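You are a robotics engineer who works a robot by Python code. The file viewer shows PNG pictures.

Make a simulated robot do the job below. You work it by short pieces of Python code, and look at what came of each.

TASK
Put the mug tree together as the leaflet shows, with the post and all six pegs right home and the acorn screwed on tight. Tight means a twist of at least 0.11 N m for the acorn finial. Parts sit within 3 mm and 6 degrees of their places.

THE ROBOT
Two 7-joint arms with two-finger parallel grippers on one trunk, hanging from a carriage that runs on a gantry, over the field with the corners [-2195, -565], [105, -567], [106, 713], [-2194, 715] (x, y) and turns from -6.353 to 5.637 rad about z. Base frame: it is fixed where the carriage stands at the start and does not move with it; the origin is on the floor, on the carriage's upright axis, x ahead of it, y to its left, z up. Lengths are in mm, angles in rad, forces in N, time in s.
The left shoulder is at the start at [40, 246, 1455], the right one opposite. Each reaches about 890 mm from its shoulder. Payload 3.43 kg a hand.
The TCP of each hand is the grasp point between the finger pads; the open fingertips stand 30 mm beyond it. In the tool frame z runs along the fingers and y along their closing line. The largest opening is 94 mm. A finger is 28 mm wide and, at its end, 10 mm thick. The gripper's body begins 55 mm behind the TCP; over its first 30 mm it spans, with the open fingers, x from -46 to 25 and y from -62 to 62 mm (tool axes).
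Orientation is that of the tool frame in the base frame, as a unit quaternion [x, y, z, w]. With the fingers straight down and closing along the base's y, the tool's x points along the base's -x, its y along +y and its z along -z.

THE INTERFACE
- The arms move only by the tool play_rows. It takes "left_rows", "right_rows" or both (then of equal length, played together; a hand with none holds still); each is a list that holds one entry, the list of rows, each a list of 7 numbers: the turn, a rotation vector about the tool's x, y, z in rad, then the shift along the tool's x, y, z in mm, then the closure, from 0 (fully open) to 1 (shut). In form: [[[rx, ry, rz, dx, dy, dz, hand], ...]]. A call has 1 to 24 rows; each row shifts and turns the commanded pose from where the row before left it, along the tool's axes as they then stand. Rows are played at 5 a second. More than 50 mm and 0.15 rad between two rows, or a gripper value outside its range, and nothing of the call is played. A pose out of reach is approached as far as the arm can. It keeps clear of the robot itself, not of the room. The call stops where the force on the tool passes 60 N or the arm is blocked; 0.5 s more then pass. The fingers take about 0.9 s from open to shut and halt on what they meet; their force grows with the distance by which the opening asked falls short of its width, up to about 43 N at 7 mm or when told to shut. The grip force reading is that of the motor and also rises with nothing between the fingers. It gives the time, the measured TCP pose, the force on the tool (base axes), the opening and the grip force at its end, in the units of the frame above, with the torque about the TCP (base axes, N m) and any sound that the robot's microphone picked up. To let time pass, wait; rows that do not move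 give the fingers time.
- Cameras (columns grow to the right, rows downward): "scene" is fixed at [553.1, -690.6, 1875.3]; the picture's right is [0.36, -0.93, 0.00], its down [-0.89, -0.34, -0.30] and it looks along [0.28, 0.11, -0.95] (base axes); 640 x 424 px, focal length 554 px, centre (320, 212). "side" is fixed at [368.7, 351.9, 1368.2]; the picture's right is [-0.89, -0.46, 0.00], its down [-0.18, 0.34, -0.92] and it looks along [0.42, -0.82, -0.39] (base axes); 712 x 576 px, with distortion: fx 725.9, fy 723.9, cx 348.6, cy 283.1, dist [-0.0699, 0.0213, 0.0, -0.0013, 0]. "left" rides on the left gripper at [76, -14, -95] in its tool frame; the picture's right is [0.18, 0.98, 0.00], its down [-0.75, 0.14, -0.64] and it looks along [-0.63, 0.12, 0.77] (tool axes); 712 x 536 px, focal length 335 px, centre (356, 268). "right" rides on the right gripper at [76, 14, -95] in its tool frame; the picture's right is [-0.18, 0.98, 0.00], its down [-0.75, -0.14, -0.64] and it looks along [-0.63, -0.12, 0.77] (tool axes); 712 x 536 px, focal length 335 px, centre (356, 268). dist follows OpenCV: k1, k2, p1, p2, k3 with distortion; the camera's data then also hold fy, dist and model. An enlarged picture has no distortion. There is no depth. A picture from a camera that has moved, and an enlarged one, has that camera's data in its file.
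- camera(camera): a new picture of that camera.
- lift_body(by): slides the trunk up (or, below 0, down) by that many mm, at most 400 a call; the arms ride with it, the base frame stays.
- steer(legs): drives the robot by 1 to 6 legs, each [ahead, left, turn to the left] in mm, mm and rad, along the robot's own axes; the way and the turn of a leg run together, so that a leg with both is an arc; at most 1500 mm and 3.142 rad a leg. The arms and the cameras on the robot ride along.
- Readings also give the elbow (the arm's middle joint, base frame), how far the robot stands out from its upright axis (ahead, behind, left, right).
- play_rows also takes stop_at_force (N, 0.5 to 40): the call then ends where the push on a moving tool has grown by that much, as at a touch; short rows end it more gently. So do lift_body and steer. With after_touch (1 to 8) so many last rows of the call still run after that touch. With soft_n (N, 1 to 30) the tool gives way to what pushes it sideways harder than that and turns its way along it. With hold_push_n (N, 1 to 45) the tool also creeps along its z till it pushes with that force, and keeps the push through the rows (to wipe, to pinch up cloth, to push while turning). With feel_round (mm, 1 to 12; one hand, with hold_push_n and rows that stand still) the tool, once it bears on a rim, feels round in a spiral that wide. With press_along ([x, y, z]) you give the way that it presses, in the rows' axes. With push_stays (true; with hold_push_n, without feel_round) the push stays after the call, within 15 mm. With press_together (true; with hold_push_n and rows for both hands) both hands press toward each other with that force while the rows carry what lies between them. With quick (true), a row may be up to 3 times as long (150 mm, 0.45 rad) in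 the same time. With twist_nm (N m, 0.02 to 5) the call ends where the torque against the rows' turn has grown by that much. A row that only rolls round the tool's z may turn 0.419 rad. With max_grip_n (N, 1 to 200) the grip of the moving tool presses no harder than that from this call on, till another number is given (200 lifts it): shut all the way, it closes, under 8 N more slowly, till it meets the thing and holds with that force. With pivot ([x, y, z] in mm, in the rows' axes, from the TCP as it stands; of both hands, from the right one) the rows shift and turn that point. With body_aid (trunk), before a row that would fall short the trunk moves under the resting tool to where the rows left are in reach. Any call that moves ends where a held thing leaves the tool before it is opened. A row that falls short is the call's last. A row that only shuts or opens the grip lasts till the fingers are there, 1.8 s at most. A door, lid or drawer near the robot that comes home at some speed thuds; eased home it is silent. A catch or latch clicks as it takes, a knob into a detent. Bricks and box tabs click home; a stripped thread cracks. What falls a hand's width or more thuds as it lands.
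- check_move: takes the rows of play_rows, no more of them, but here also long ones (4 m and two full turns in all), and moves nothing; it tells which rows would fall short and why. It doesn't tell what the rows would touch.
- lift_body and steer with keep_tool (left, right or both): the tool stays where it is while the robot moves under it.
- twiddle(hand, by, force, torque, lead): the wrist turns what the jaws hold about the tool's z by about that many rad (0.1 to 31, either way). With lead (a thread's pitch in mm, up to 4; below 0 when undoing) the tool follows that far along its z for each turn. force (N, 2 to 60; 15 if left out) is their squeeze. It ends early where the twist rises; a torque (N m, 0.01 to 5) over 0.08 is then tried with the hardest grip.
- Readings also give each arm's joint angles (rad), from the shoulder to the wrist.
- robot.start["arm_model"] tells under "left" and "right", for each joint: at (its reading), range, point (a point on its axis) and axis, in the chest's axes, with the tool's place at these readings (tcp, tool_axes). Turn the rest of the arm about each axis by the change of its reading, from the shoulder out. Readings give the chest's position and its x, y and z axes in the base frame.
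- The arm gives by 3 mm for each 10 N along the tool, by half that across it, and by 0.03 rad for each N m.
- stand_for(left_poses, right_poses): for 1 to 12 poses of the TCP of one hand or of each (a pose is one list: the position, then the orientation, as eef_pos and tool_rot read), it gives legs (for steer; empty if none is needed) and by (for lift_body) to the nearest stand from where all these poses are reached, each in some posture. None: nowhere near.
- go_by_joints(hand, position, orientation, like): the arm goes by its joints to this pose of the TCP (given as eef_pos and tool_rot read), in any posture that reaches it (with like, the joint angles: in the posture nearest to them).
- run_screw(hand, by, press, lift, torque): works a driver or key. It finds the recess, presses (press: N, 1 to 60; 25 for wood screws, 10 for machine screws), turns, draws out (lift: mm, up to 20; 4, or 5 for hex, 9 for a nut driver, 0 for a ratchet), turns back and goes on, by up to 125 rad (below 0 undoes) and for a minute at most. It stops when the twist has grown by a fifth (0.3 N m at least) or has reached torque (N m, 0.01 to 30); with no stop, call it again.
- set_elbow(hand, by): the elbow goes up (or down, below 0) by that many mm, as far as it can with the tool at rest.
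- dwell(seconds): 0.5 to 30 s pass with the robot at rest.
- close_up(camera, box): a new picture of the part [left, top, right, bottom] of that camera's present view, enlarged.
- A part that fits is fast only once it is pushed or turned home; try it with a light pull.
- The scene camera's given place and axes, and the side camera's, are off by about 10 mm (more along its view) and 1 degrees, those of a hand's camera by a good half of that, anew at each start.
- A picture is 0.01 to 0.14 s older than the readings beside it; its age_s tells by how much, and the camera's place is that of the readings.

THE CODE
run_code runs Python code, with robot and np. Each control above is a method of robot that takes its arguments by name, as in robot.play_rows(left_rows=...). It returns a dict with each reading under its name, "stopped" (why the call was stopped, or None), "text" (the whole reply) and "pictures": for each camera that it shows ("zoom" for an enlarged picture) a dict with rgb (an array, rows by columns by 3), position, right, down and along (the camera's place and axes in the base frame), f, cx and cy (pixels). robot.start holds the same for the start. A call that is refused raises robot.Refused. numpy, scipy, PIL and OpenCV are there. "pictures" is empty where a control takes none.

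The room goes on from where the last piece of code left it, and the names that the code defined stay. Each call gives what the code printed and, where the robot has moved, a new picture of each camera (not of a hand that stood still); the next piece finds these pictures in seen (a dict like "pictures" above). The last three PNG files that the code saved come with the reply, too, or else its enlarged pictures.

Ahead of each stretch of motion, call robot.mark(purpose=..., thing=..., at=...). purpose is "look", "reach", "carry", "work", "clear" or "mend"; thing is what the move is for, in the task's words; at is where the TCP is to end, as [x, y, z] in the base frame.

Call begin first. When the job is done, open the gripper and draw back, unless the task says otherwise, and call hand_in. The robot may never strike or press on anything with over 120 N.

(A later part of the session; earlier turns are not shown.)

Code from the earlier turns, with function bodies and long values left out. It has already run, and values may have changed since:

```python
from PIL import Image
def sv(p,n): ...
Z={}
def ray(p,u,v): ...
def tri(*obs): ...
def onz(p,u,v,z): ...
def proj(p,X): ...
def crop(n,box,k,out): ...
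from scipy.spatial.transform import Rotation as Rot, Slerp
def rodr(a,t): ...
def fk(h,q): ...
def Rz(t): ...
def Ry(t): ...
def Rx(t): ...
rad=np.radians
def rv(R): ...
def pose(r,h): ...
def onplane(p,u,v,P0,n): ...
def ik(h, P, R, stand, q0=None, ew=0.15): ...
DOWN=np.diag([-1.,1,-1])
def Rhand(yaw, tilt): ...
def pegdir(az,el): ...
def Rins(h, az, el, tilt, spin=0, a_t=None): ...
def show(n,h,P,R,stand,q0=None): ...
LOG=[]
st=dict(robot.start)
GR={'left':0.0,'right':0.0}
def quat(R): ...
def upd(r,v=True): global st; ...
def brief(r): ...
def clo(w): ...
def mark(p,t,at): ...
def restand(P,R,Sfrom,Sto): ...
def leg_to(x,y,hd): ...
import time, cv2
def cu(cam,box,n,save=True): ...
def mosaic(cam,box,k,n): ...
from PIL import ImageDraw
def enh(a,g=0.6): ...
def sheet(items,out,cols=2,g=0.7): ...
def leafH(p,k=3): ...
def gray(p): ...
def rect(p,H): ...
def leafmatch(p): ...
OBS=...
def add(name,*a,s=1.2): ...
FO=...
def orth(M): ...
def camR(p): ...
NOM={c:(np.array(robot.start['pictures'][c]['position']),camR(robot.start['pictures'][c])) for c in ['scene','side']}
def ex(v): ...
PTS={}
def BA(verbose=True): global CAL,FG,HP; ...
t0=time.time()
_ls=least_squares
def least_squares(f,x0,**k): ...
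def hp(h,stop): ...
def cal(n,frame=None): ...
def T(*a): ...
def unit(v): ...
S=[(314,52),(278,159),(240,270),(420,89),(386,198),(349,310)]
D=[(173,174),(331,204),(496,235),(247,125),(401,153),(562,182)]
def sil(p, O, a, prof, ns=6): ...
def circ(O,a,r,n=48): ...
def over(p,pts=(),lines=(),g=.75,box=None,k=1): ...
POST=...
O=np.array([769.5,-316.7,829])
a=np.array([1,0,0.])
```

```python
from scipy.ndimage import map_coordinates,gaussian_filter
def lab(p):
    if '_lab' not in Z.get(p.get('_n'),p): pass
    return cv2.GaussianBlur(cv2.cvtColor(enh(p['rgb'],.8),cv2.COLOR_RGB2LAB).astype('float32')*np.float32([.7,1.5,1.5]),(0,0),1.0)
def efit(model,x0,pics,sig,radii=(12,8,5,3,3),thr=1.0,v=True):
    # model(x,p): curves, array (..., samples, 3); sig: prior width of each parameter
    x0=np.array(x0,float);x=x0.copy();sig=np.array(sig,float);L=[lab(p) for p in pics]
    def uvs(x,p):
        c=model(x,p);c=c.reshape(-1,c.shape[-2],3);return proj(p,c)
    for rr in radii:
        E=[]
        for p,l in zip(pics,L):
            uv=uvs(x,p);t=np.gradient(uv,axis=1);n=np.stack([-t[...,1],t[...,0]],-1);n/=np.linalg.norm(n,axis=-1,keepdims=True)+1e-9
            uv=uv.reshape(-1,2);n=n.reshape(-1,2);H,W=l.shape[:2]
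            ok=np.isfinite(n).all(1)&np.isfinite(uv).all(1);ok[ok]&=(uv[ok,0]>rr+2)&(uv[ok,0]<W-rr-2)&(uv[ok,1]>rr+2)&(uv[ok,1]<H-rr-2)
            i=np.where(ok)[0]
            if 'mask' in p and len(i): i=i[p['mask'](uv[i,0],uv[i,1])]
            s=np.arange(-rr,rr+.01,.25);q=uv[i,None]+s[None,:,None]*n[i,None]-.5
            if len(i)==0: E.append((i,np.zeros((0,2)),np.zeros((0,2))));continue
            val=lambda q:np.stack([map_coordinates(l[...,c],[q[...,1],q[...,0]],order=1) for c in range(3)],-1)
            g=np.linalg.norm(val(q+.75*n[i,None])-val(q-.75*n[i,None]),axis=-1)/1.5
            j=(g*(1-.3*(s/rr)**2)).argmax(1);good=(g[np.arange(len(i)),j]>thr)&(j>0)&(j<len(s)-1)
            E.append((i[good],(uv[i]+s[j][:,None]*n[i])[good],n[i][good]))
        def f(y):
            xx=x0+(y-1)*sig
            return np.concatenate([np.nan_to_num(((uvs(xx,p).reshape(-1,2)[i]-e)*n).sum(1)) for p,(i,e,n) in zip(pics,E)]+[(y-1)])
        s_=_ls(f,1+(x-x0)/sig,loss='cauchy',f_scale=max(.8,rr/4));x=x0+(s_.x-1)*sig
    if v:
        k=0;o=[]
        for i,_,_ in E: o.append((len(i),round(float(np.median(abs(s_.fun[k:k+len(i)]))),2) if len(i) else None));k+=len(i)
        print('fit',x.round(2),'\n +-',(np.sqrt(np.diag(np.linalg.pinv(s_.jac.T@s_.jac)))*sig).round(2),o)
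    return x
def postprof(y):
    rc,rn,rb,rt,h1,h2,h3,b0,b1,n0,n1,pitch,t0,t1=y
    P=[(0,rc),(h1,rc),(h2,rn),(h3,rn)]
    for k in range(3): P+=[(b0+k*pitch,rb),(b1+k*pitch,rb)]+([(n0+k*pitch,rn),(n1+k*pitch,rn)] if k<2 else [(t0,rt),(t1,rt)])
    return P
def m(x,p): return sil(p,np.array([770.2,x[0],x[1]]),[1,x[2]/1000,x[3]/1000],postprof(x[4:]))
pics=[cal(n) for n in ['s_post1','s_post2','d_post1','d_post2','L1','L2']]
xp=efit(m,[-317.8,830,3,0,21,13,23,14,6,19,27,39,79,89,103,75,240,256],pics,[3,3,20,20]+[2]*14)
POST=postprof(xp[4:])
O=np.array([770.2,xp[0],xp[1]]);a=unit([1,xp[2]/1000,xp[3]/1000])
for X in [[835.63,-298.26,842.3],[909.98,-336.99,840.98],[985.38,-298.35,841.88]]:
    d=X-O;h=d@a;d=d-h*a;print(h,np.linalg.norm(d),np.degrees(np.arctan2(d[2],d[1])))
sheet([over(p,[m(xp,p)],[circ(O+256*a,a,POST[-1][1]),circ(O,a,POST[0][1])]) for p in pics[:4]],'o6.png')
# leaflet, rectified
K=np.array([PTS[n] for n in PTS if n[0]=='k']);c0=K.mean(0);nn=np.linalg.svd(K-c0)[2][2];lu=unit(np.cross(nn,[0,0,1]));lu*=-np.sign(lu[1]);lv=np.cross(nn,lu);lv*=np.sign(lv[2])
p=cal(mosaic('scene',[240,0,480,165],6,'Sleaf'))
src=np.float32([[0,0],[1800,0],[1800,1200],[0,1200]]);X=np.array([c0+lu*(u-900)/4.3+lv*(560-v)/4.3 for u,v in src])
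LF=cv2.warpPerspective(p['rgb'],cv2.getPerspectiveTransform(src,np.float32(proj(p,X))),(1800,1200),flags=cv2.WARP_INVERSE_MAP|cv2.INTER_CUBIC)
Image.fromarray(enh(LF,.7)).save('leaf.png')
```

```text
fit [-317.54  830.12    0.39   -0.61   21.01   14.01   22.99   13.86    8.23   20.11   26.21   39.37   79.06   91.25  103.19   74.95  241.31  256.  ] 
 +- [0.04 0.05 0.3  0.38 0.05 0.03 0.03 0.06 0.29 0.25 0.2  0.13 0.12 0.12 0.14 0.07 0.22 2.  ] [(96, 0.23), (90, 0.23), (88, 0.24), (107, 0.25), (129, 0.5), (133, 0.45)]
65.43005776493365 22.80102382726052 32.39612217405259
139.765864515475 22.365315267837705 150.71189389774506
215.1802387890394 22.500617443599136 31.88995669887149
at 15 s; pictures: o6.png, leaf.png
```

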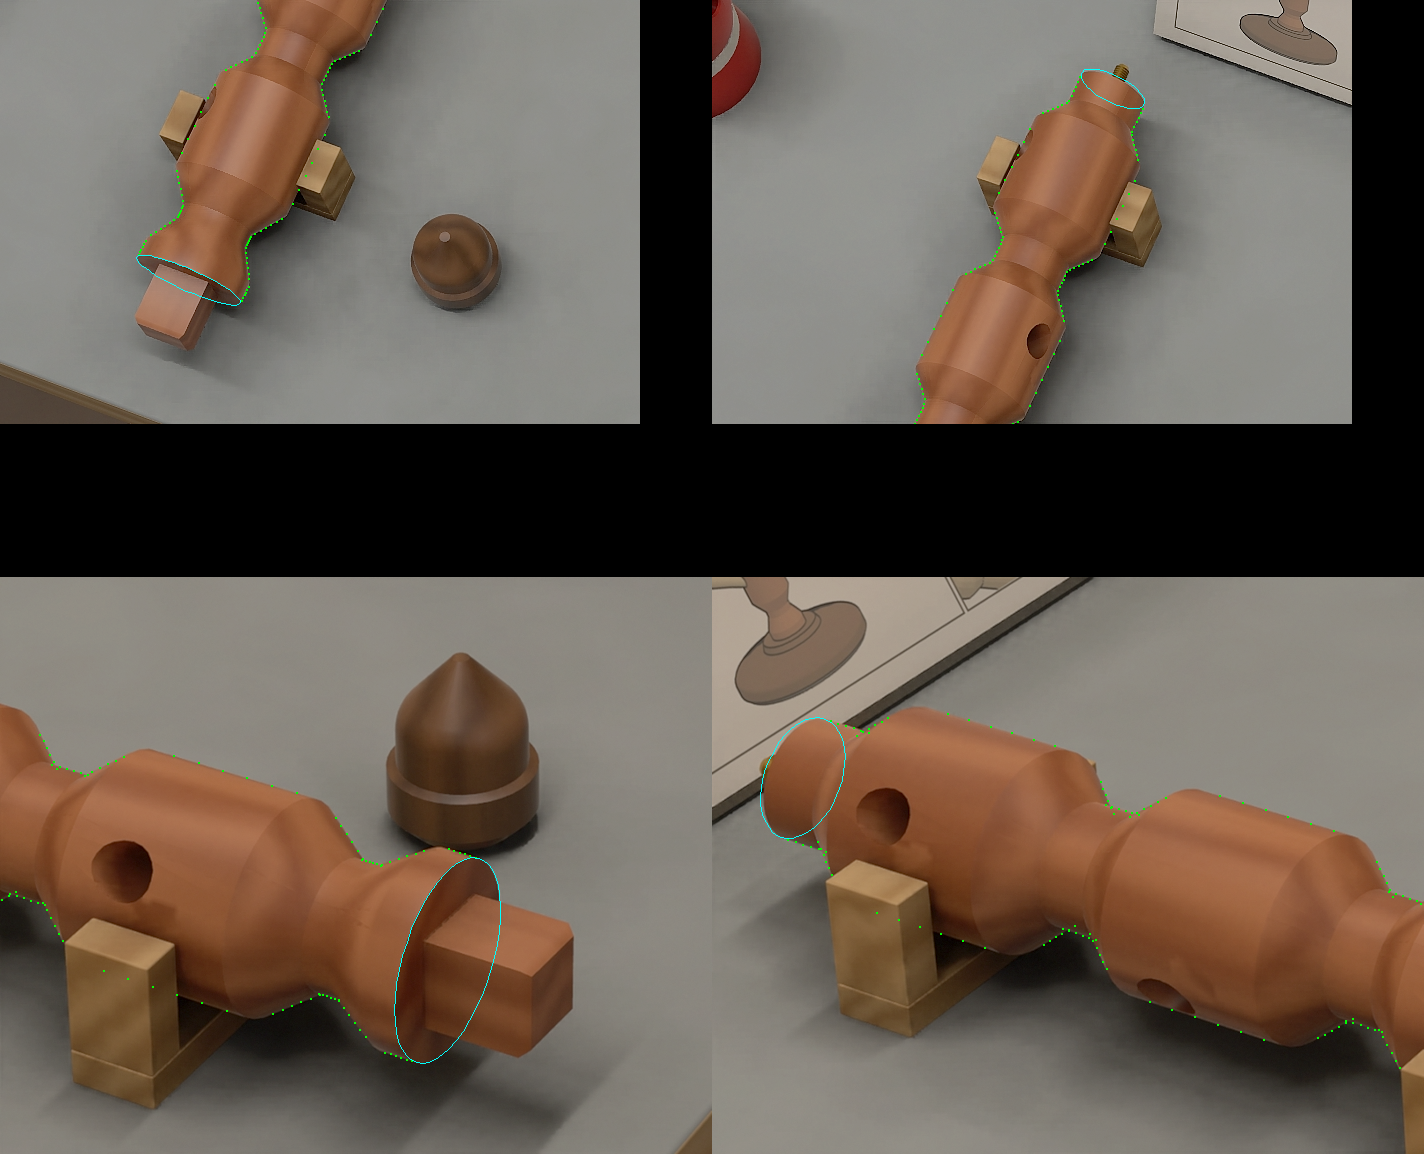

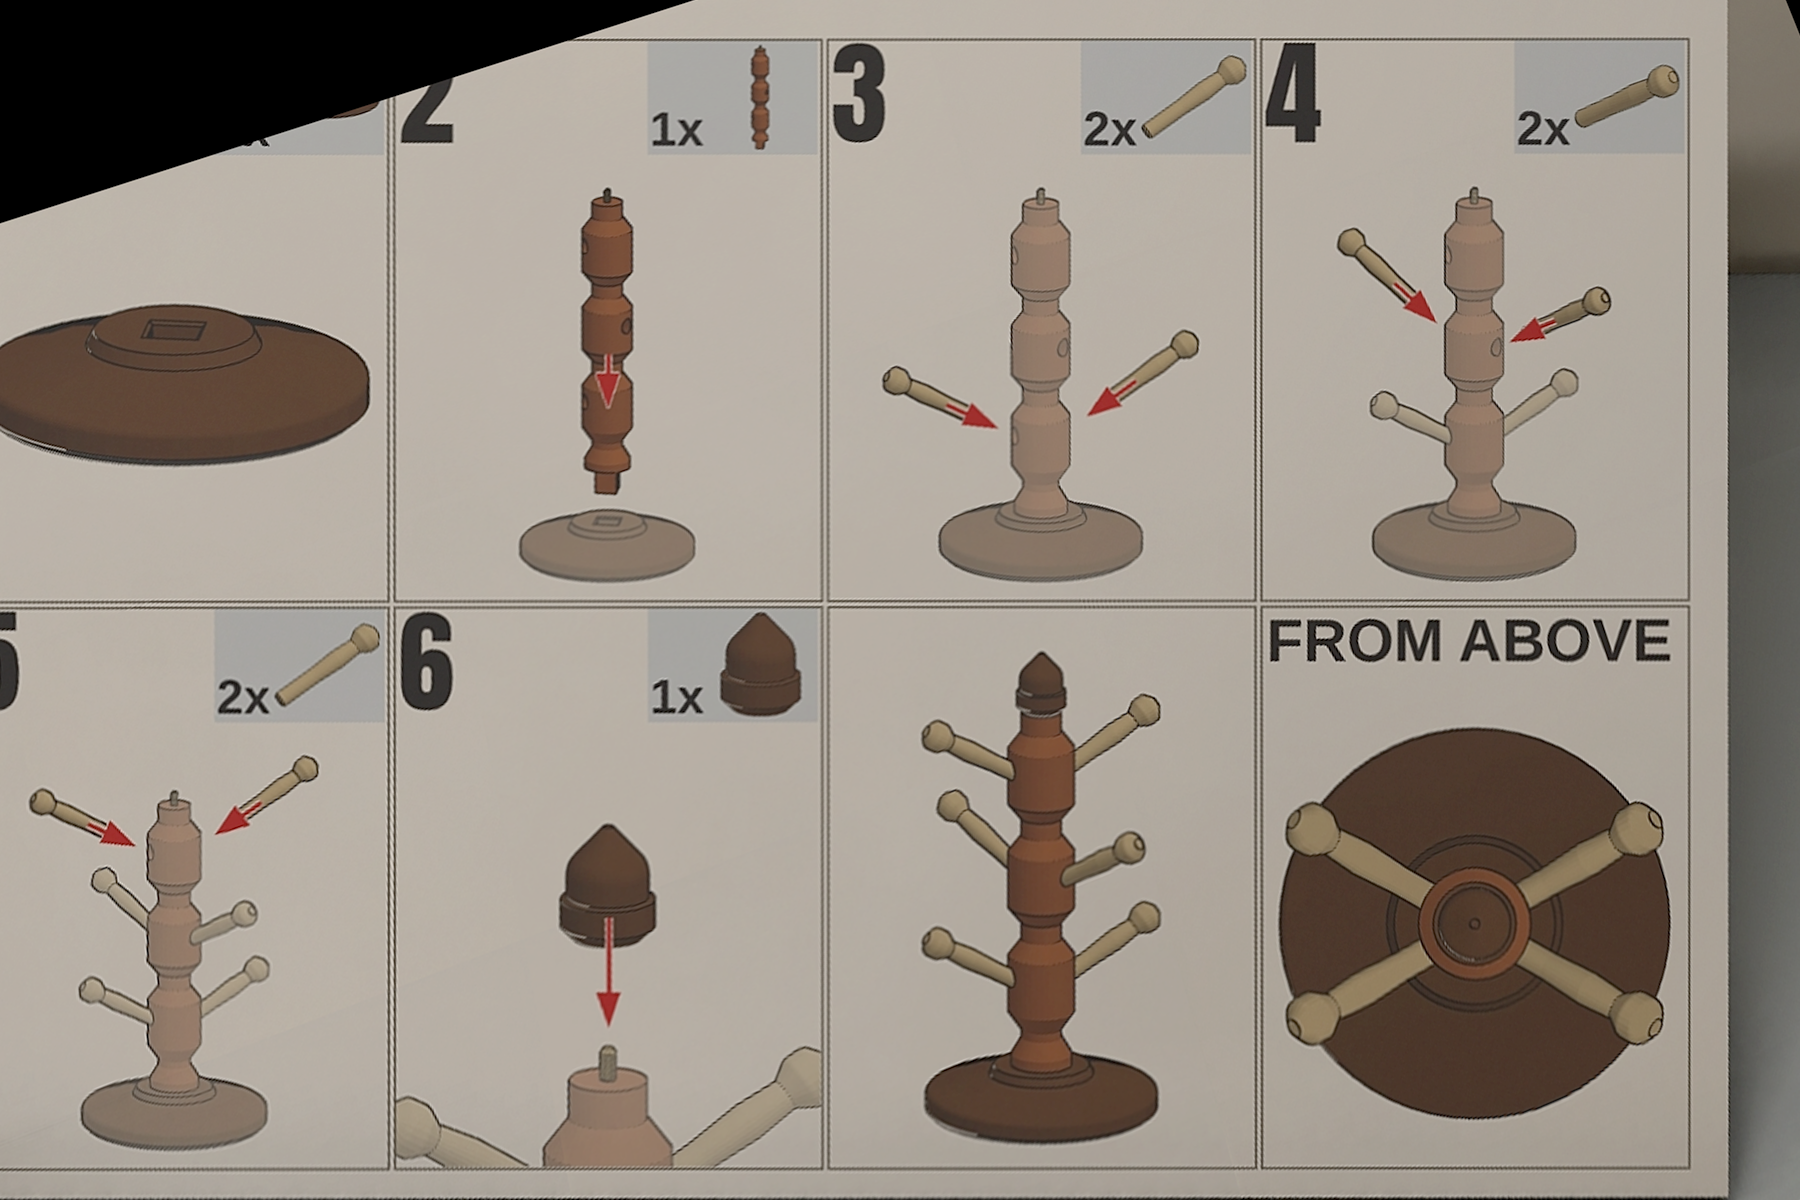

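```python
from scipy.interpolate import PchipInterpolator
CMD={h:pose(st,h) for h in ['left','right']}
def sync(*hs):
    for h in hs or ['left','right']: CMD[h]=pose(st,h)
def dense(h,wps,blend=0.35):
    # waypoints (P,R,closure) -> dense path with rounded corners
    W=[(CMD[h][0],CMD[h][1],GR[h])]
    for w in wps: W.append((np.asarray(w[0],float),W[-1][1] if len(w)<2 or w[1] is None else w[1],W[-1][2] if len(w)<3 or w[2] is None else w[2]))
    def mix(a,b,t): return (a[0]+(b[0]-a[0])*t,a[1]@ex(rv(a[1].T@b[1])*t),a[2]+(b[2]-a[2])*t)
    Ls=[max(np.linalg.norm(b[0]-a[0]),1e-3) for a,b in zip(W[:-1],W[1:])];out=[W[0]];cur=W[0];ts=np.linspace(0,1,41)[1:]
    for i in range(1,len(W)-1):
        r=blend*min(Ls[i-1],Ls[i]);A=mix(W[i],W[i-1],r/Ls[i-1]);B=mix(W[i],W[i+1],r/Ls[i])
        out+=[mix(cur,A,t) for t in ts]+[mix(mix(A,W[i],t),mix(W[i],B,t),t) for t in ts];cur=B
    out+=[mix(cur,W[-1],t) for t in ts]
    return out,mix
def plan(v=40,w=.135,n=None,ease=True,**hw):
    D={h:dense(h,x) for h,x in hw.items()};S={}
    for h,(d,_) in D.items():
        S[h]=np.r_[0,np.cumsum([max(np.linalg.norm(b[0]-a[0])/v,np.linalg.norm(rv(a[1].T@b[1]))/w,1e-6) for a,b in zip(d[:-1],d[1:])])]
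    tot=max(s[-1] for s in S.values())
    def prof(n):
        k=np.arange(n);return np.minimum(1,np.minimum((k+1)*.45,(n-k)*.33)) if ease else np.ones(n)
    if n is None:
        n=1
        while prof(n).sum()<tot: n+=1
    u=np.cumsum(prof(n))/prof(n).sum();P={}
    for h,(d,mix) in D.items():
        f=np.interp(u*S[h][-1],S[h],np.arange(len(d)));P[h]=[mix(d[min(int(x),len(d)-2)],d[min(int(x),len(d)-2)+1],x-min(int(x),len(d)-2)) for x in f]
    return P
def torows(c,ps):
    rows=[];p,R=c[:2]
    for q,Q,g in ps: rows.append([float(x) for x in np.r_[rv(R.T@Q),R.T@(q-p),np.clip(g,0,1)]]);p,R=q,Q
    return rows
def chk(P):
    n=len(next(iter(P.values())));i=np.unique(np.linspace(0,n-1,min(n,24)).round().astype(int))
    print('rows',n,robot.check_move(**{h+'_rows':[torows(CMD[h],[ps[k] for k in i])] for h,ps in P.items()})['text'])
def run(P,**kw):
    n=len(next(iter(P.values())));k=int(np.ceil(n/24));e=np.linspace(0,n,k+1).round().astype(int)
    for a,b in zip(e[:-1],e[1:]):
        r=upd(robot.play_rows(**{h+'_rows':[torows(CMD[h],ps[a:b])] for h,ps in P.items()},**kw))
        for h,ps in P.items():
            GR[h]=ps[b-1][2];m_=pose(st,h)
            print('  off',h,(m_[0]-ps[b-1][0]).round(1),(rv(m_[1]@ps[b-1][1].T)*1000).round(0))
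            CMD[h]=m_
        if r['stopped']: break
    return r
def grip(h,c,**kw):
    GR[h]=c;r=upd(robot.play_rows(**{h+'_rows':[[[0,0,0,0,0,0,c]]]},**kw));return r
Pg=np.array([901,-317.5,843.])
P=plan(v=30,left=[(Pg+[0,0,50],DOWN,clo(72)),(Pg,DOWN,clo(68))]);chk(P)
mark('reach','post',Pg)
r=run(P)
```

```text
rows 6 every row is in reach
t 16.8 stopped: None | body [100.7, -542.8, -0.419] [100.5, -541.7, 1190.8]
  left [901.1, -317.1, 842.5] F [0.3, -0.3, -0.3] M [0.01, -0.01, 0.02] w 66.9 0.1 elb [561.3, -297.4, 1083.1] q [1.11, 0.483, 0.169, 0.349, -0.723, -1.496, 0.635]
  right [639.6, -845.6, 980.7] F [0.1, -0.1, -0.4] M [0.06, 0.02, -0.03] w 94.0 0.0 elb [210.0, -841.7, 902.8] q [0.471, -0.042, -0.096, 1.799, -1.004, -1.178, 0.735]
  > left joints allow a turn about the tool's z of: [3.665, -3.665]
  off left [ 0.1  0.4 -0.5] [ 2. -2.  0.]
at 17 s; pictures: scene, left, side
```

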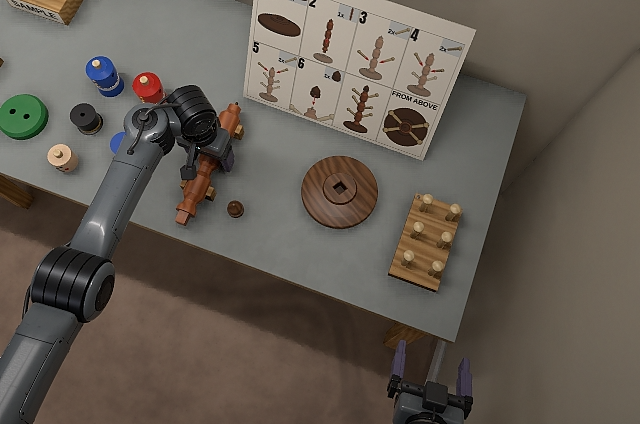

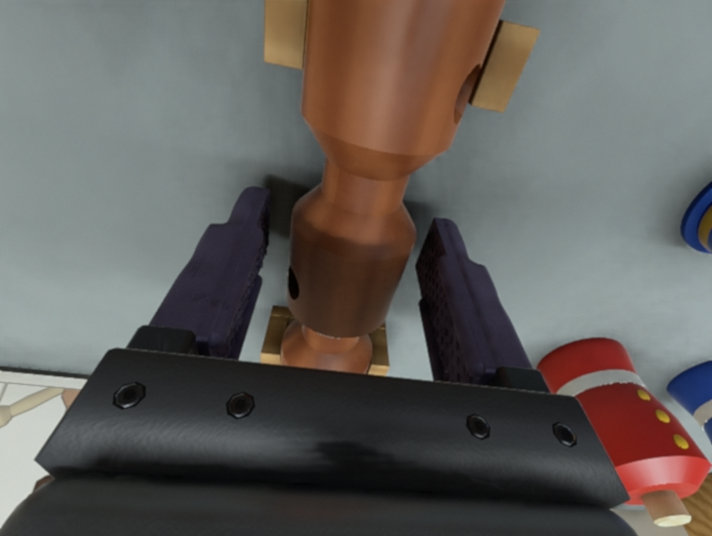

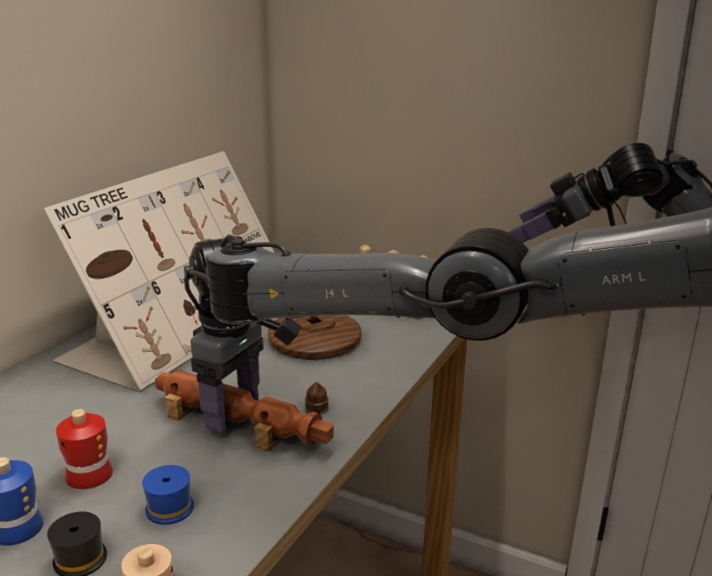

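```python
mosaic('left',[230,0,560,380],2,'L3')
def fitpost(pics,O,a,prof=None,sig=(3,3,3,30,30),**k):
    a=unit(a);e1=unit(np.cross(a,[0,1,0.]));e2=np.cross(a,e1);prof=POST if prof is None else prof
    g=lambda x:(O+x[:3],unit(a+e1*x[3]/1000+e2*x[4]/1000))
    return g(efit(lambda x,p:sil(p,*g(x),prof,8),np.zeros(5),pics,sig,**k))
print(fitpost([cal('L3')],O,a))
r=grip('left',1.0)
mosaic('left',[230,0,560,380],2,'L4')
p,R=pose(st,'left')
Ot,at=fitpost([cal('L4','tool')],R.T@(O-p),R.T@a);print(Ot,at,R.T@(O-p))
def seg(A,B,n=10): return A+(B-A)*np.linspace(.12,.88,n)[:,None]
def square(C,R,hw):
    c=[C+R@[hw*s,hw*t,0] for s,t in[(1,1),(-1,1),(-1,-1),(1,-1)]];return np.array([seg(c[i],c[(i+1)%4]) for i in range(4)])
ez=np.array([0,0,1.])
def mb(x,p): return np.concatenate([square(x[:3],Rz(rad(x[3])),x[4]),circ(x[:3],ez,x[5],60).reshape(6,10,3)])
mosaic('right',[460,0,660,110],6,'R_base')
pics=[cal(n) for n in ['s_base','d_base','L1','R_base']]
xb=efit(mb,[930.4,-591.6,833.3,-31.5,11.4,31],pics,[2,2,2,3,1,2],radii=(6,4,3,2))
sheet([over(pics[0],[mb(xb,pics[0])],box=(180,100,420,290),k=3),over(pics[1],[mb(xb,pics[1])],box=(200,140,500,340),k=2.4),over(pics[3],[mb(xb,pics[3])],box=(300,300,900,620))],'o7.png')
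```

```text
fit [-0.21  0.14  0.13 -1.72 -0.58] 
 +- [0.1  0.11 0.29 2.07 1.04] [(104, 0.46)]
(array([ 769.99 , -317.394,  830.254]), array([ 1.   ,  0.001, -0.002]))
t 17.8 stopped: None | body [100.7, -542.8, -0.419] [100.4, -541.8, 1190.8]
  left [901.0, -317.1, 842.6] F [-0.6, -0.3, -0.4] M [-0.01, -0.04, 0.01] w 45.3 43.0 elb [561.3, -297.4, 1083.1] q [1.11, 0.483, 0.169, 0.349, -0.723, -1.496, 0.634]
  right [639.5, -845.7, 980.7] F [0.0, -0.3, -0.2] M [0.0, -0.03, 0.03] w 94.0 0.0 elb [210.0, -841.7, 902.8] q [0.471, -0.042, -0.096, 1.799, -1.004, -1.176, 0.735]
  > left_mean force: [0.31, -0.25, 0.07]
  > right_mean force: [-0.04, 0.13, 0.23]
  > left joints allow a turn about the tool's z of: [3.665, -3.665]
fit [ 0.2   0.19 -0.22 -1.48 -0.51] 
 +- [0.09 0.08 0.26 1.86 0.82] [(104, 0.28)]
[131.023  -0.272  11.99 ] [-1.     0.001  0.004] [130.825  -0.462  12.214]
fit [ 930.72 -591.35  833.95  -31.09   11.7    32.97] 
 +- [0.04 0.04 0.03 0.47 0.05 0.04] [(100, 0.5), (98, 0.73), (100, 0.24), (99, 0.29)]
at 18 s; pictures: scene, left, side, o7.png
```

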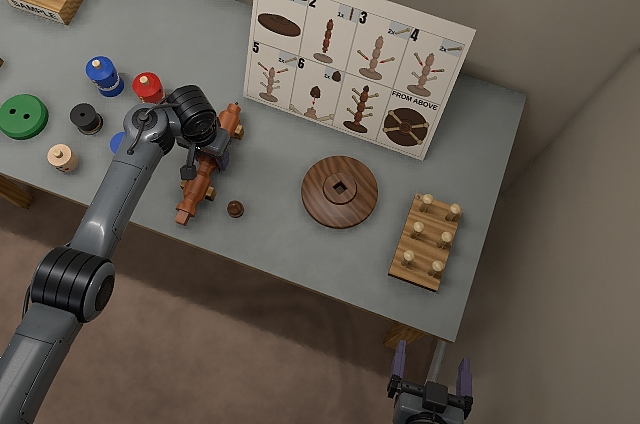

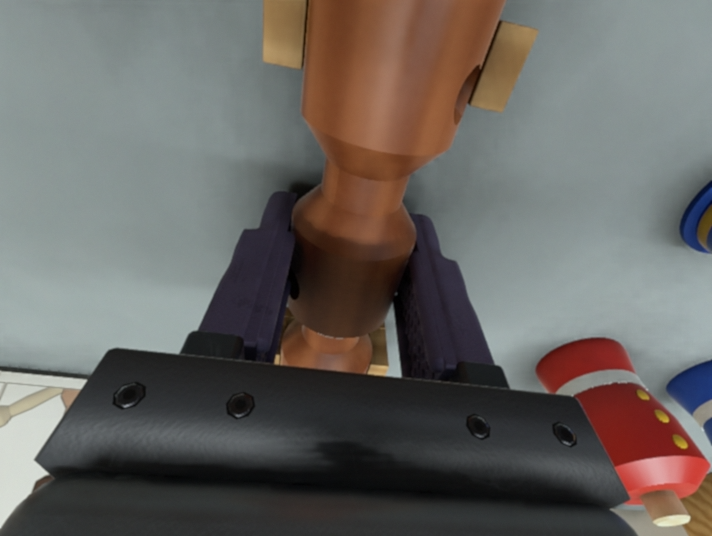

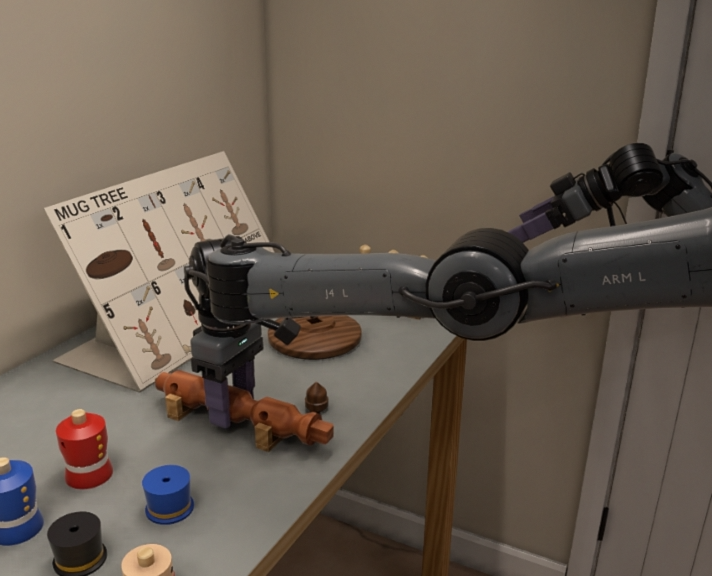

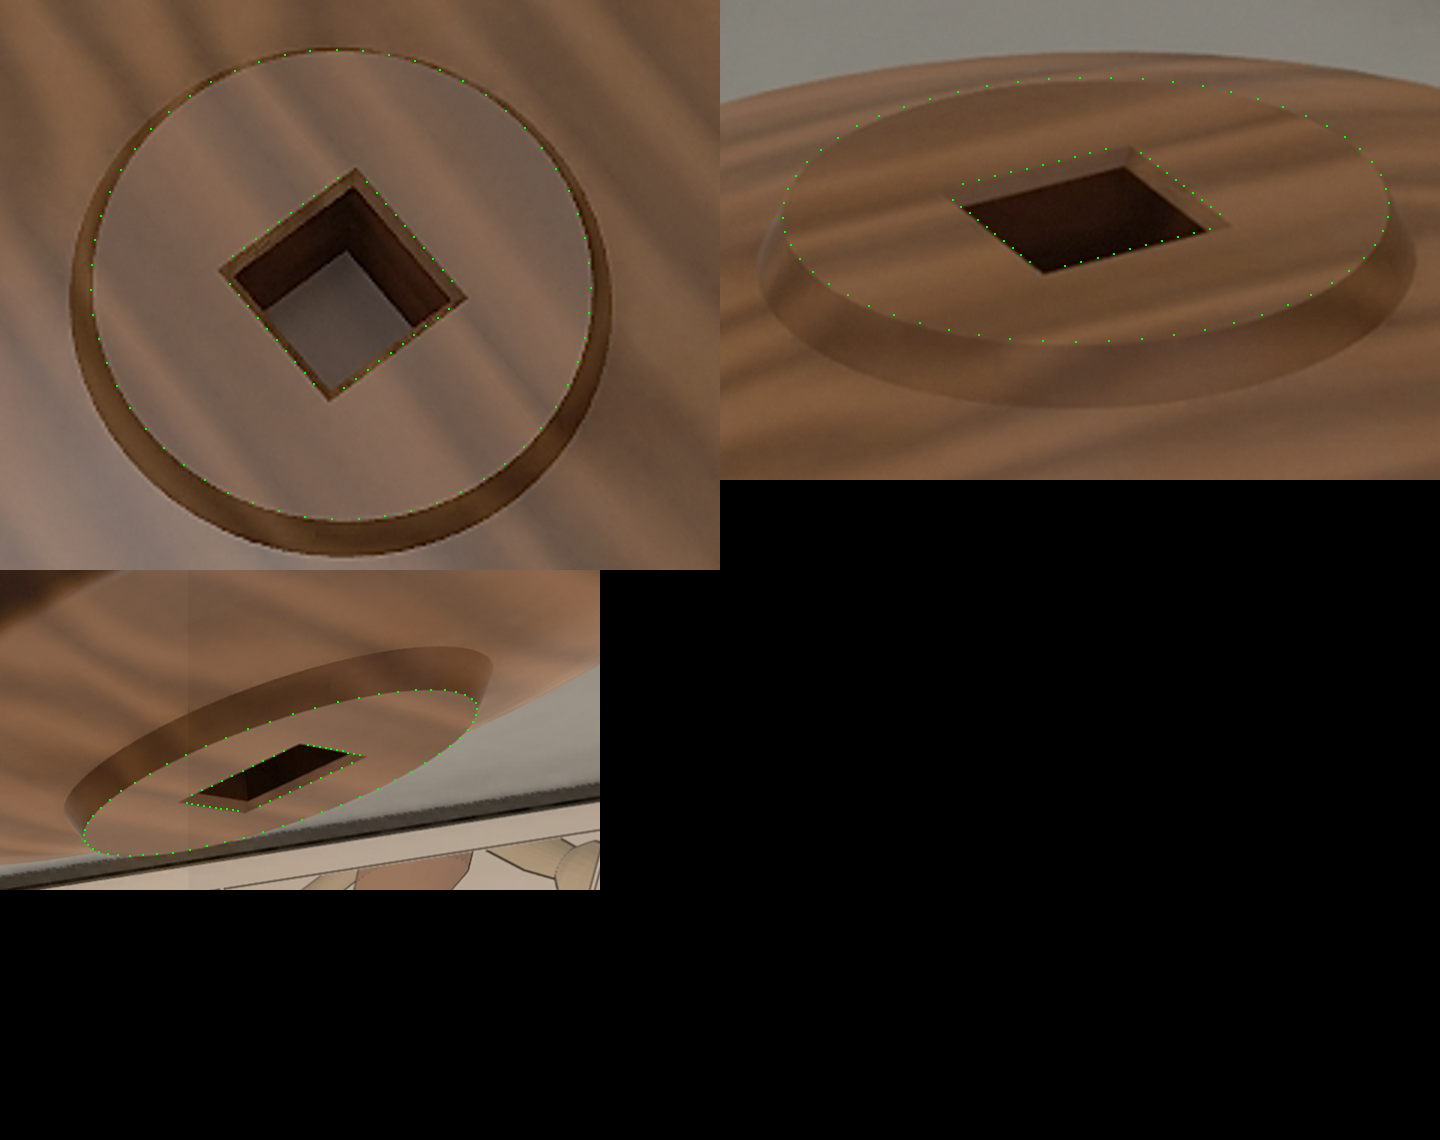

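```python
SOC=np.array([930.7,-591.4,833.9])
Ot=np.array([131.0,-0.2,12.3])
Rp=Rhand(rad(-33),0);Ph=SOC+[0,0,31]-Rp@Ot
sync()
P=plan(left=[(Pg+[-2,0,55],DOWN),([890,-400,1015],Rhand(rad(-12),rad(48))),(Ph+[0,0,28],Rp),(Ph,Rp)]);chk(P)
print(np.array([p+R@[155,0,12] for p,R,g in P['left']]).round())
mark('carry','post',Ph)
r=run(P)
```

```text
rows 16 every row is in reach
[[ 745. -317.  848.]
 [ 744. -319.  880.]
 [ 746. -328.  887.]
 [ 750. -338.  888.]
 [ 757. -348.  890.]
 [ 766. -359.  893.]
 [ 779. -374.  894.]
 [ 795. -394.  892.]
 [ 813. -418.  887.]
 [ 834. -447.  879.]
 [ 855. -478.  873.]
 [ 877. -510.  869.]
 [ 900. -543.  867.]
 [ 921. -577.  868.]
 [ 931. -591.  854.]
 [ 931. -591.  841.]]
t 19.3 stopped: stopped in row 4 (left hand): the held thing left the tool; the commanded pose is now the measured one | body [100.8, -542.7, -0.419] [99.8, -539.9, 1191.5]
  left [897.3, -345.4, 941.1] F [0.3, 0.7, -0.9] M [0.02, -0.03, -0.04] w 0.0 29.9 elb [543.8, -329.9, 1045.8] q [1.002, 0.344, 0.527, 0.86, -1.279, -1.77, 1.0]
  right [639.7, -845.3, 980.7] F [-0.3, -0.5, 0.4] M [-0.01, 0.04, 0.0] w 94.0 0.1 elb [210.0, -841.7, 902.8] q [0.473, -0.044, -0.094, 1.799, -1.005, -1.178, 0.737]
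  > left joints allow a turn about the tool's z of: [4.189, -4.363]
  > stopped in row 4 (left hand): the held thing left the tool; the commanded pose is now the measured one
  off left [-23.2 239.1 -54.8] [ 408. 1263.  415.]
at 19 s; pictures: scene, left, side
```

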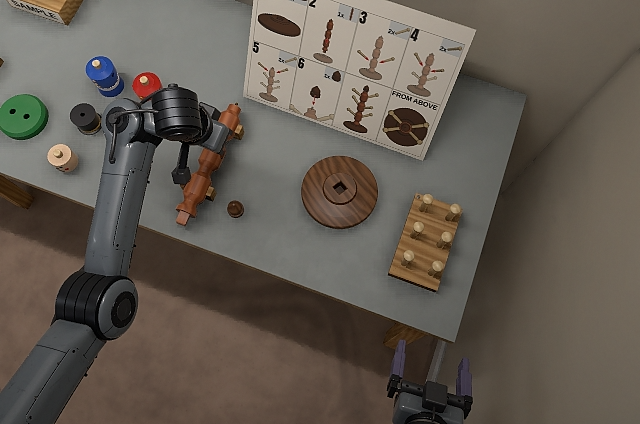

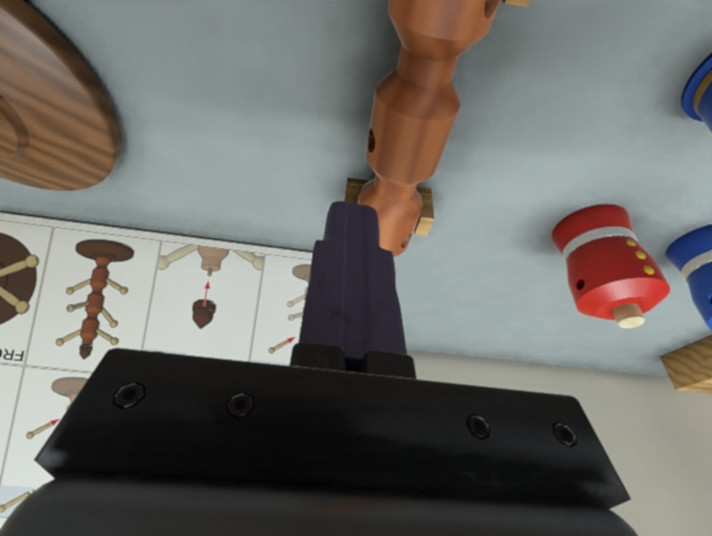

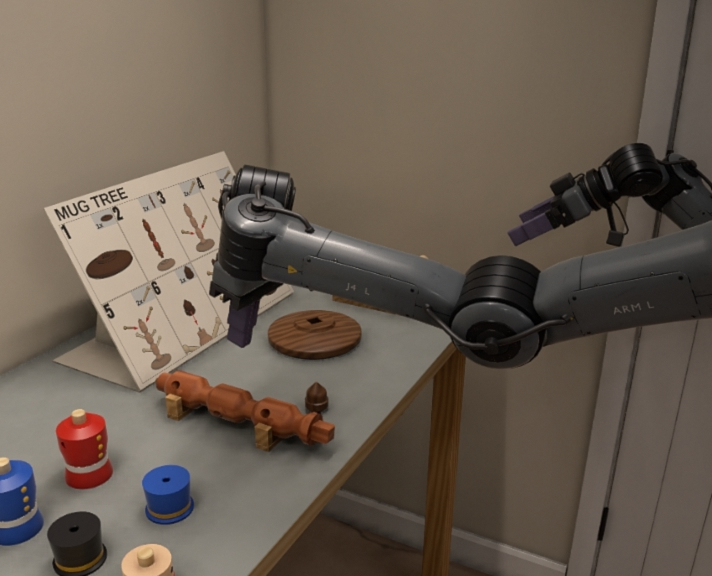

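```python
print(r['text'])
print([round(g,2) for _,_,g in P['left']])
print(np.array(torows(pose(LOG[-2],'left'),P['left']))[:5])
cu('side',[245,370,355,459],'d_post1b',False);cu('side',[148,350,258,439],'d_post2b',False);cu('scene',[150,160,270,240],'s_post1b',False);cu('side',[195,275,305,364],'d_f',False)
mosaic('left',[330,0,560,268],2,'L5')
pics=[cal(n) for n in ['d_post1b','d_post2b','s_post1b','L5']]
O2,a2=fitpost(pics,O,a);print(O2,a2)
sheet([over(p,[sil(p,O2,a2,POST)]) for p in pics[:3]]+['d_f'],'o8.png')
```

```text
time_s: 19.3
left_eef_pos: [897.3, -345.4, 941.1]
left_tool_rot: [0.035, 0.991, -0.014, 0.127]
left_ft_force: [0.3, 0.7, -0.9]
left_moment: [0.02, -0.03, -0.04]
left_grip_width: 0.0
left_finger_force: 29.9
left_joint angles: [1.002, 0.344, 0.527, 0.86, -1.279, -1.77, 1.0]
left_elbow: [543.8, -329.9, 1045.8]
right_eef_pos: [639.7, -845.3, 980.7]
right_tool_rot: [-0.037, 0.886, 0.02, 0.461]
right_ft_force: [-0.3, -0.5, 0.4]
right_moment: [-0.01, 0.04, 0.0]
right_grip_width: 94.0
right_finger_force: 0.1
right_joint angles: [0.473, -0.044, -0.094, 1.799, -1.005, -1.178, 0.737]
right_elbow: [210.0, -841.7, 902.8]
left joints allow a turn about the tool's z of: [4.189, -4.363]
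trunk travel left (down, up): [-424.0, 357.0]
robot x, y, heading: [100.8, -542.7, -0.419]
stands out: [681.0, 94.0, 592.0, 306.0]
chest position: [99.8, -539.9, 1191.5]
chest axes: [[0.9129, -0.4083, 0.0], [0.4083, 0.9129, 0.0001], [-0.0001, -0.0001, 1.0]]
stopped in row 4 (left hand): the held thing left the tool; the commanded pose is now the measured one
[np.float64(1.0), np.float64(1.0), np.float64(1.0), np.float64(1.0), np.float64(1.0), np.float64(1.0), np.float64(1.0), np.float64(1.0), np.float64(1.0), np.float64(1.0), np.float64(1.0), np.float64(1.0), np.float64(1.0), np.float64(1.0), np.float64(1.0), np.float64(1.0)]
[[  0.001   0.001  -0.      0.604  -0.092 -17.704   1.   ]
 [  0.003  -0.019   0.006   1.355  -2.483 -35.182   1.   ]
 [  0.013  -0.125   0.034   1.141 -14.249 -25.852   1.   ]
 [  0.013  -0.127   0.035  -1.972 -14.705 -20.172   1.   ]
 [  0.013  -0.127   0.035  -5.022 -14.849 -19.527   1.   ]]
fit [-0.83 -0.53 -0.42 -0.   -2.22] 
 +- [0.04 0.05 0.05 0.43 0.44] [(118, 0.25), (138, 0.26), (129, 0.25), (130, 0.51)]
[ 769.368 -318.071  829.708] [ 1.     0.003 -0.001]
at 19 s; pictures: o8.png
```

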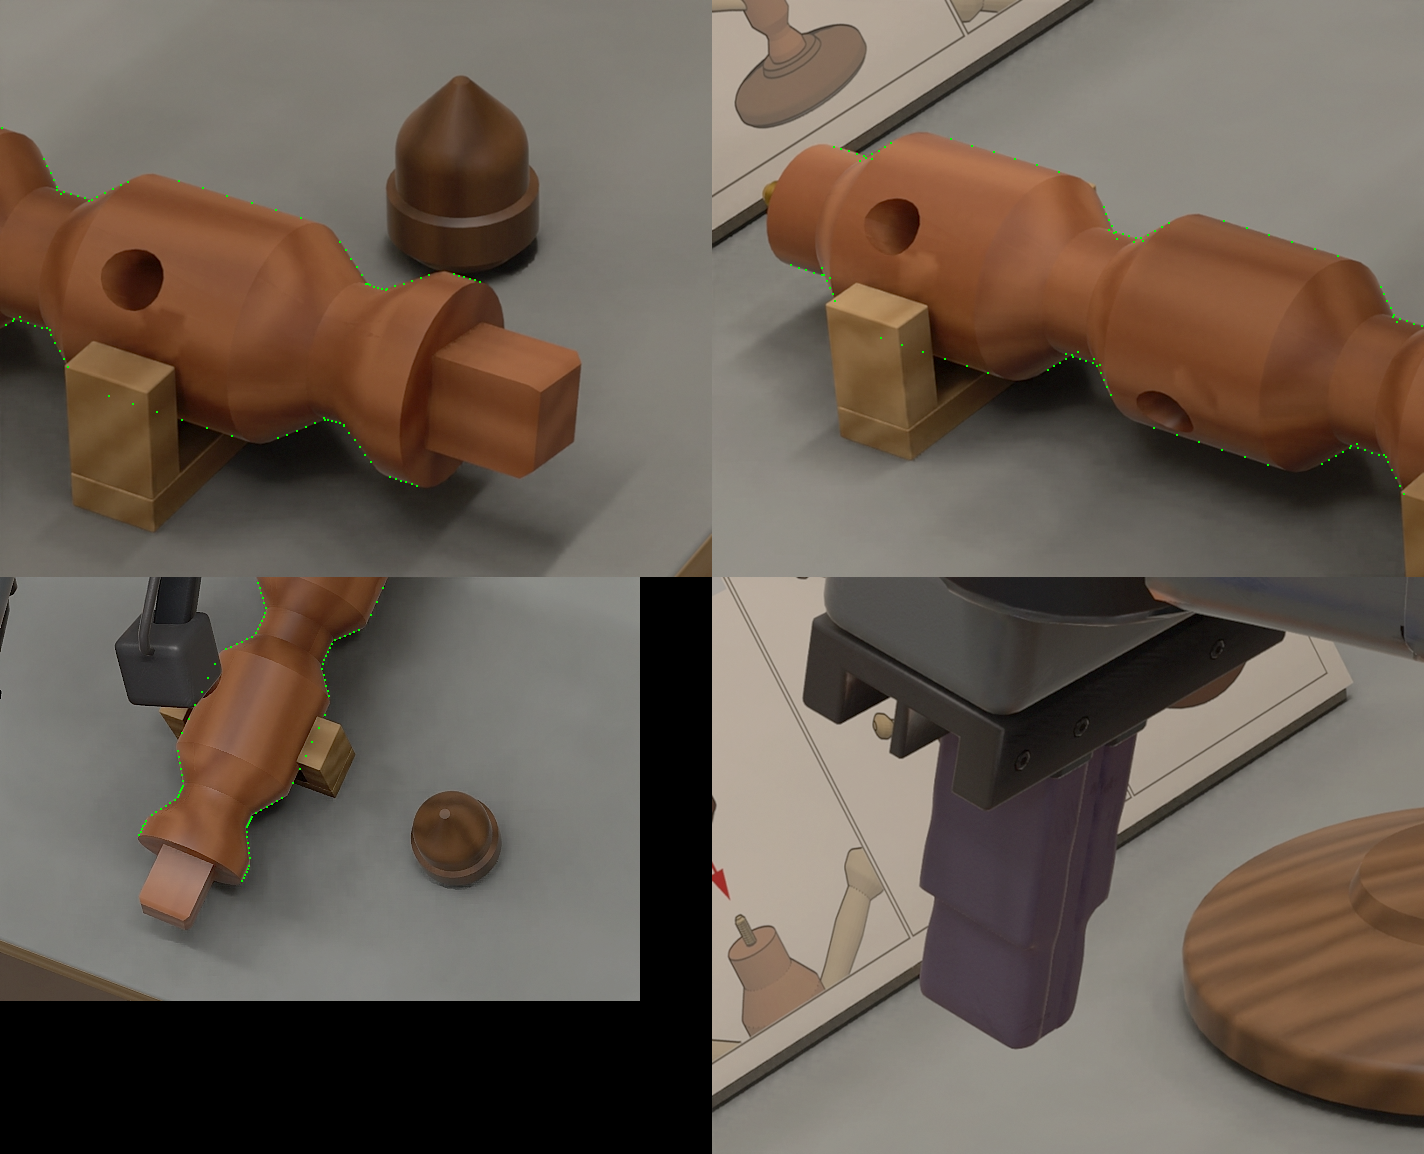

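```python
p=cal('L4','tool')
hw=45.3/2+.8
L=[np.array([[13.6,s*hw,-50],[13.6,s*hw,0],[13.6,s*hw,30],[-13.6,s*hw,30],[-13.6,s*hw,-50]]) for s in(1,-1)]
over(p,[np.array([[13.6,s*hw,z] for s in(1,-1) for z in(0,10,20)])],L,g=.55,box=(0,330,520,740),k=2.6).save('o9.png')
# rails: front ends, seen by the hand camera and the side camera
pl,Rl=hp('left',4)
for a_,b_ in [(('lfa',366,300),('d_L1',556,290)),(('lfa',328,282),('d_L1',578,290))]:
    X,e=T(*a_,*b_);print(Rl.T@(X-pl),e)
cu('left',[280,185,420,290],'lshut',False);sheet(['lshut'],'o10.png',g=.5)
```

```text
[ 10.103 -45.6     5.222] [0.96, 0.96]
[ 12.451 -48.292   4.972] [0.15, 0.15]
at 19 s; pictures: o9.png, o10.png
```

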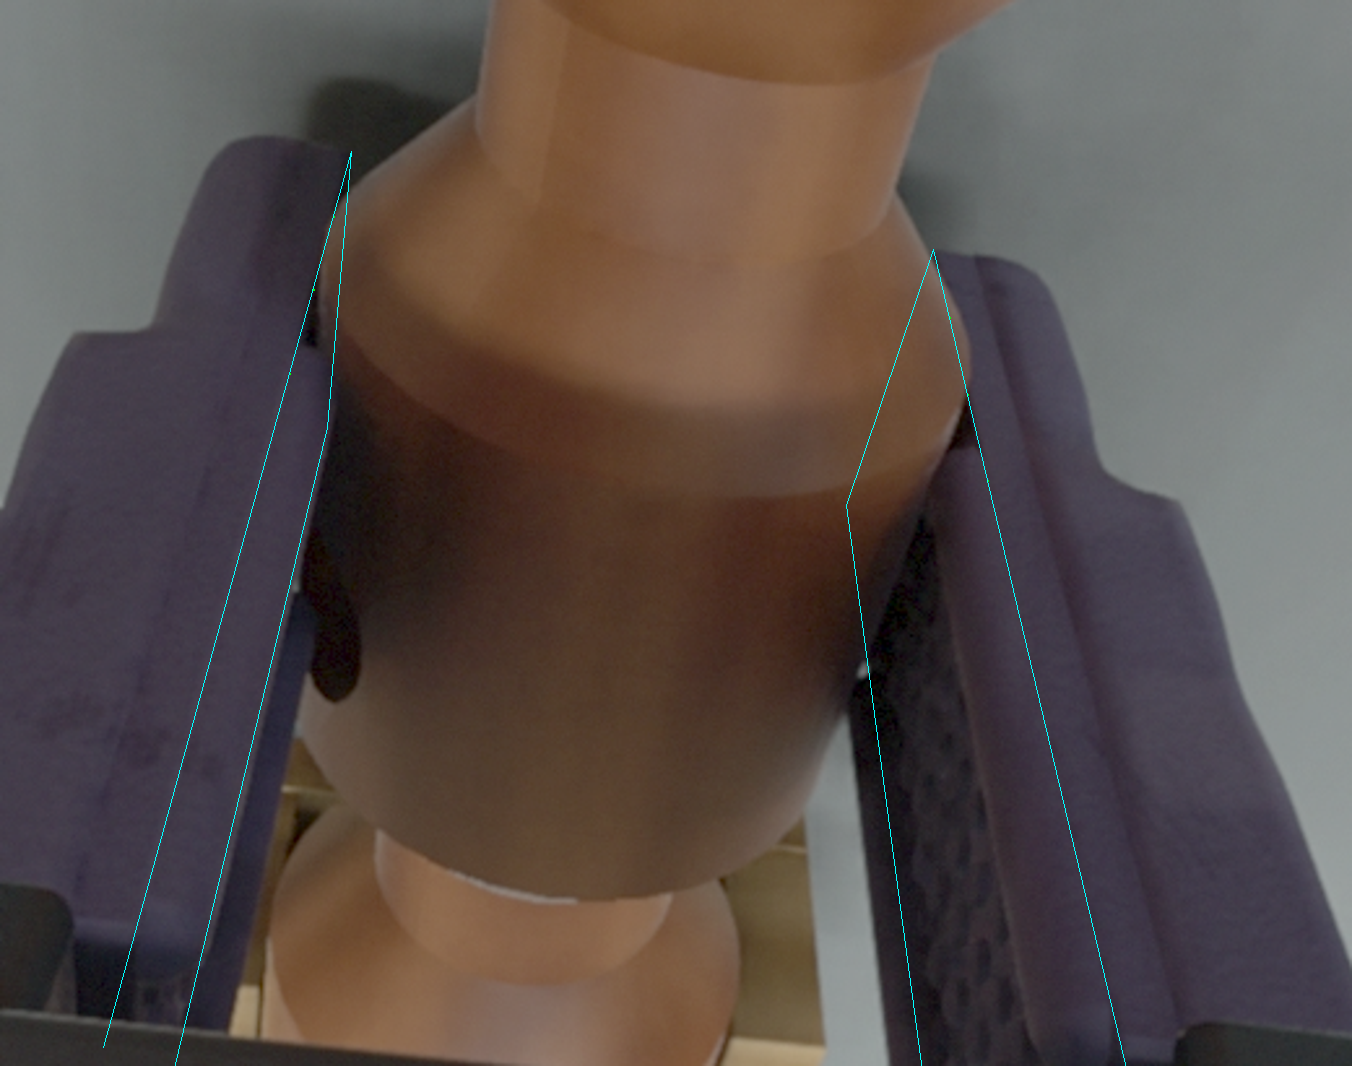

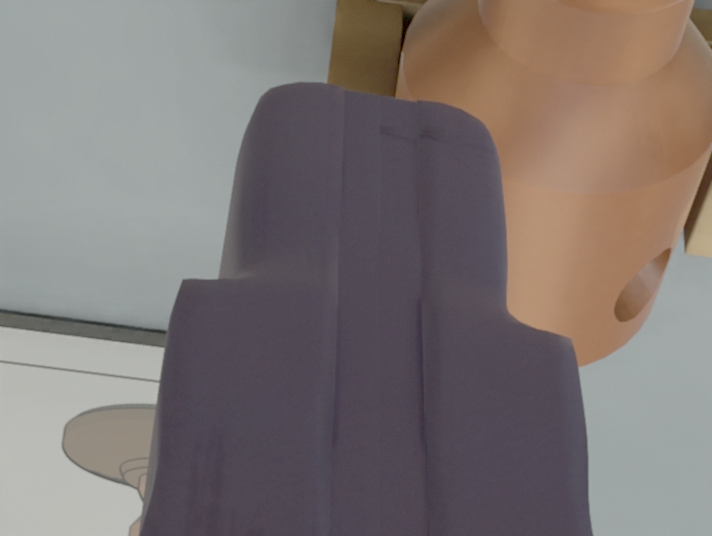

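```python
Pg=np.array([900.,-317.7,833.3])
sync()
P=plan(v=28,left=[(Pg+[0,-3,72],DOWN,clo(72)),(Pg,DOWN,clo(72))],n=9)
P['left']=[(p,R,clo(72)) for p,R,g in P['left']]
print(np.array([p for p,_,_ in P['left']]).round());chk(P)
mark('mend','post',Pg)
r=run(P)
```

```text
[[ 898. -342.  936.]
 [ 898. -335.  926.]
 [ 899. -328.  915.]
 [ 900. -321.  900.]
 [ 900. -320.  883.]
 [ 900. -319.  867.]
 [ 900. -318.  850.]
 [ 900. -318.  839.]
 [ 900. -318.  833.]]
rows 9 every row is in reach
t 21.5 stopped: None | body [100.7, -542.8, -0.419] [99.7, -540.1, 1191.5]
  left [899.2, -317.8, 833.6] F [0.3, -0.1, -0.4] M [0.01, 0.02, 0.01] w 72.3 0.0 elb [555.4, -299.2, 1077.8] q [1.089, 0.476, 0.175, 0.361, -0.703, -1.485, 0.618]
  right [639.6, -845.5, 980.7] F [-0.6, 0.0, 0.0] M [-0.02, 0.0, -0.05] w 94.0 0.0 elb [210.0, -841.7, 902.8] q [0.473, -0.044, -0.096, 1.799, -1.005, -1.178, 0.737]
  > left joints allow a turn about the tool's z of: [3.665, -3.665]
  off left [-0.8 -0.1  0.3] [ 0.  2. -2.]
at 21 s; pictures: scene, left, side
```

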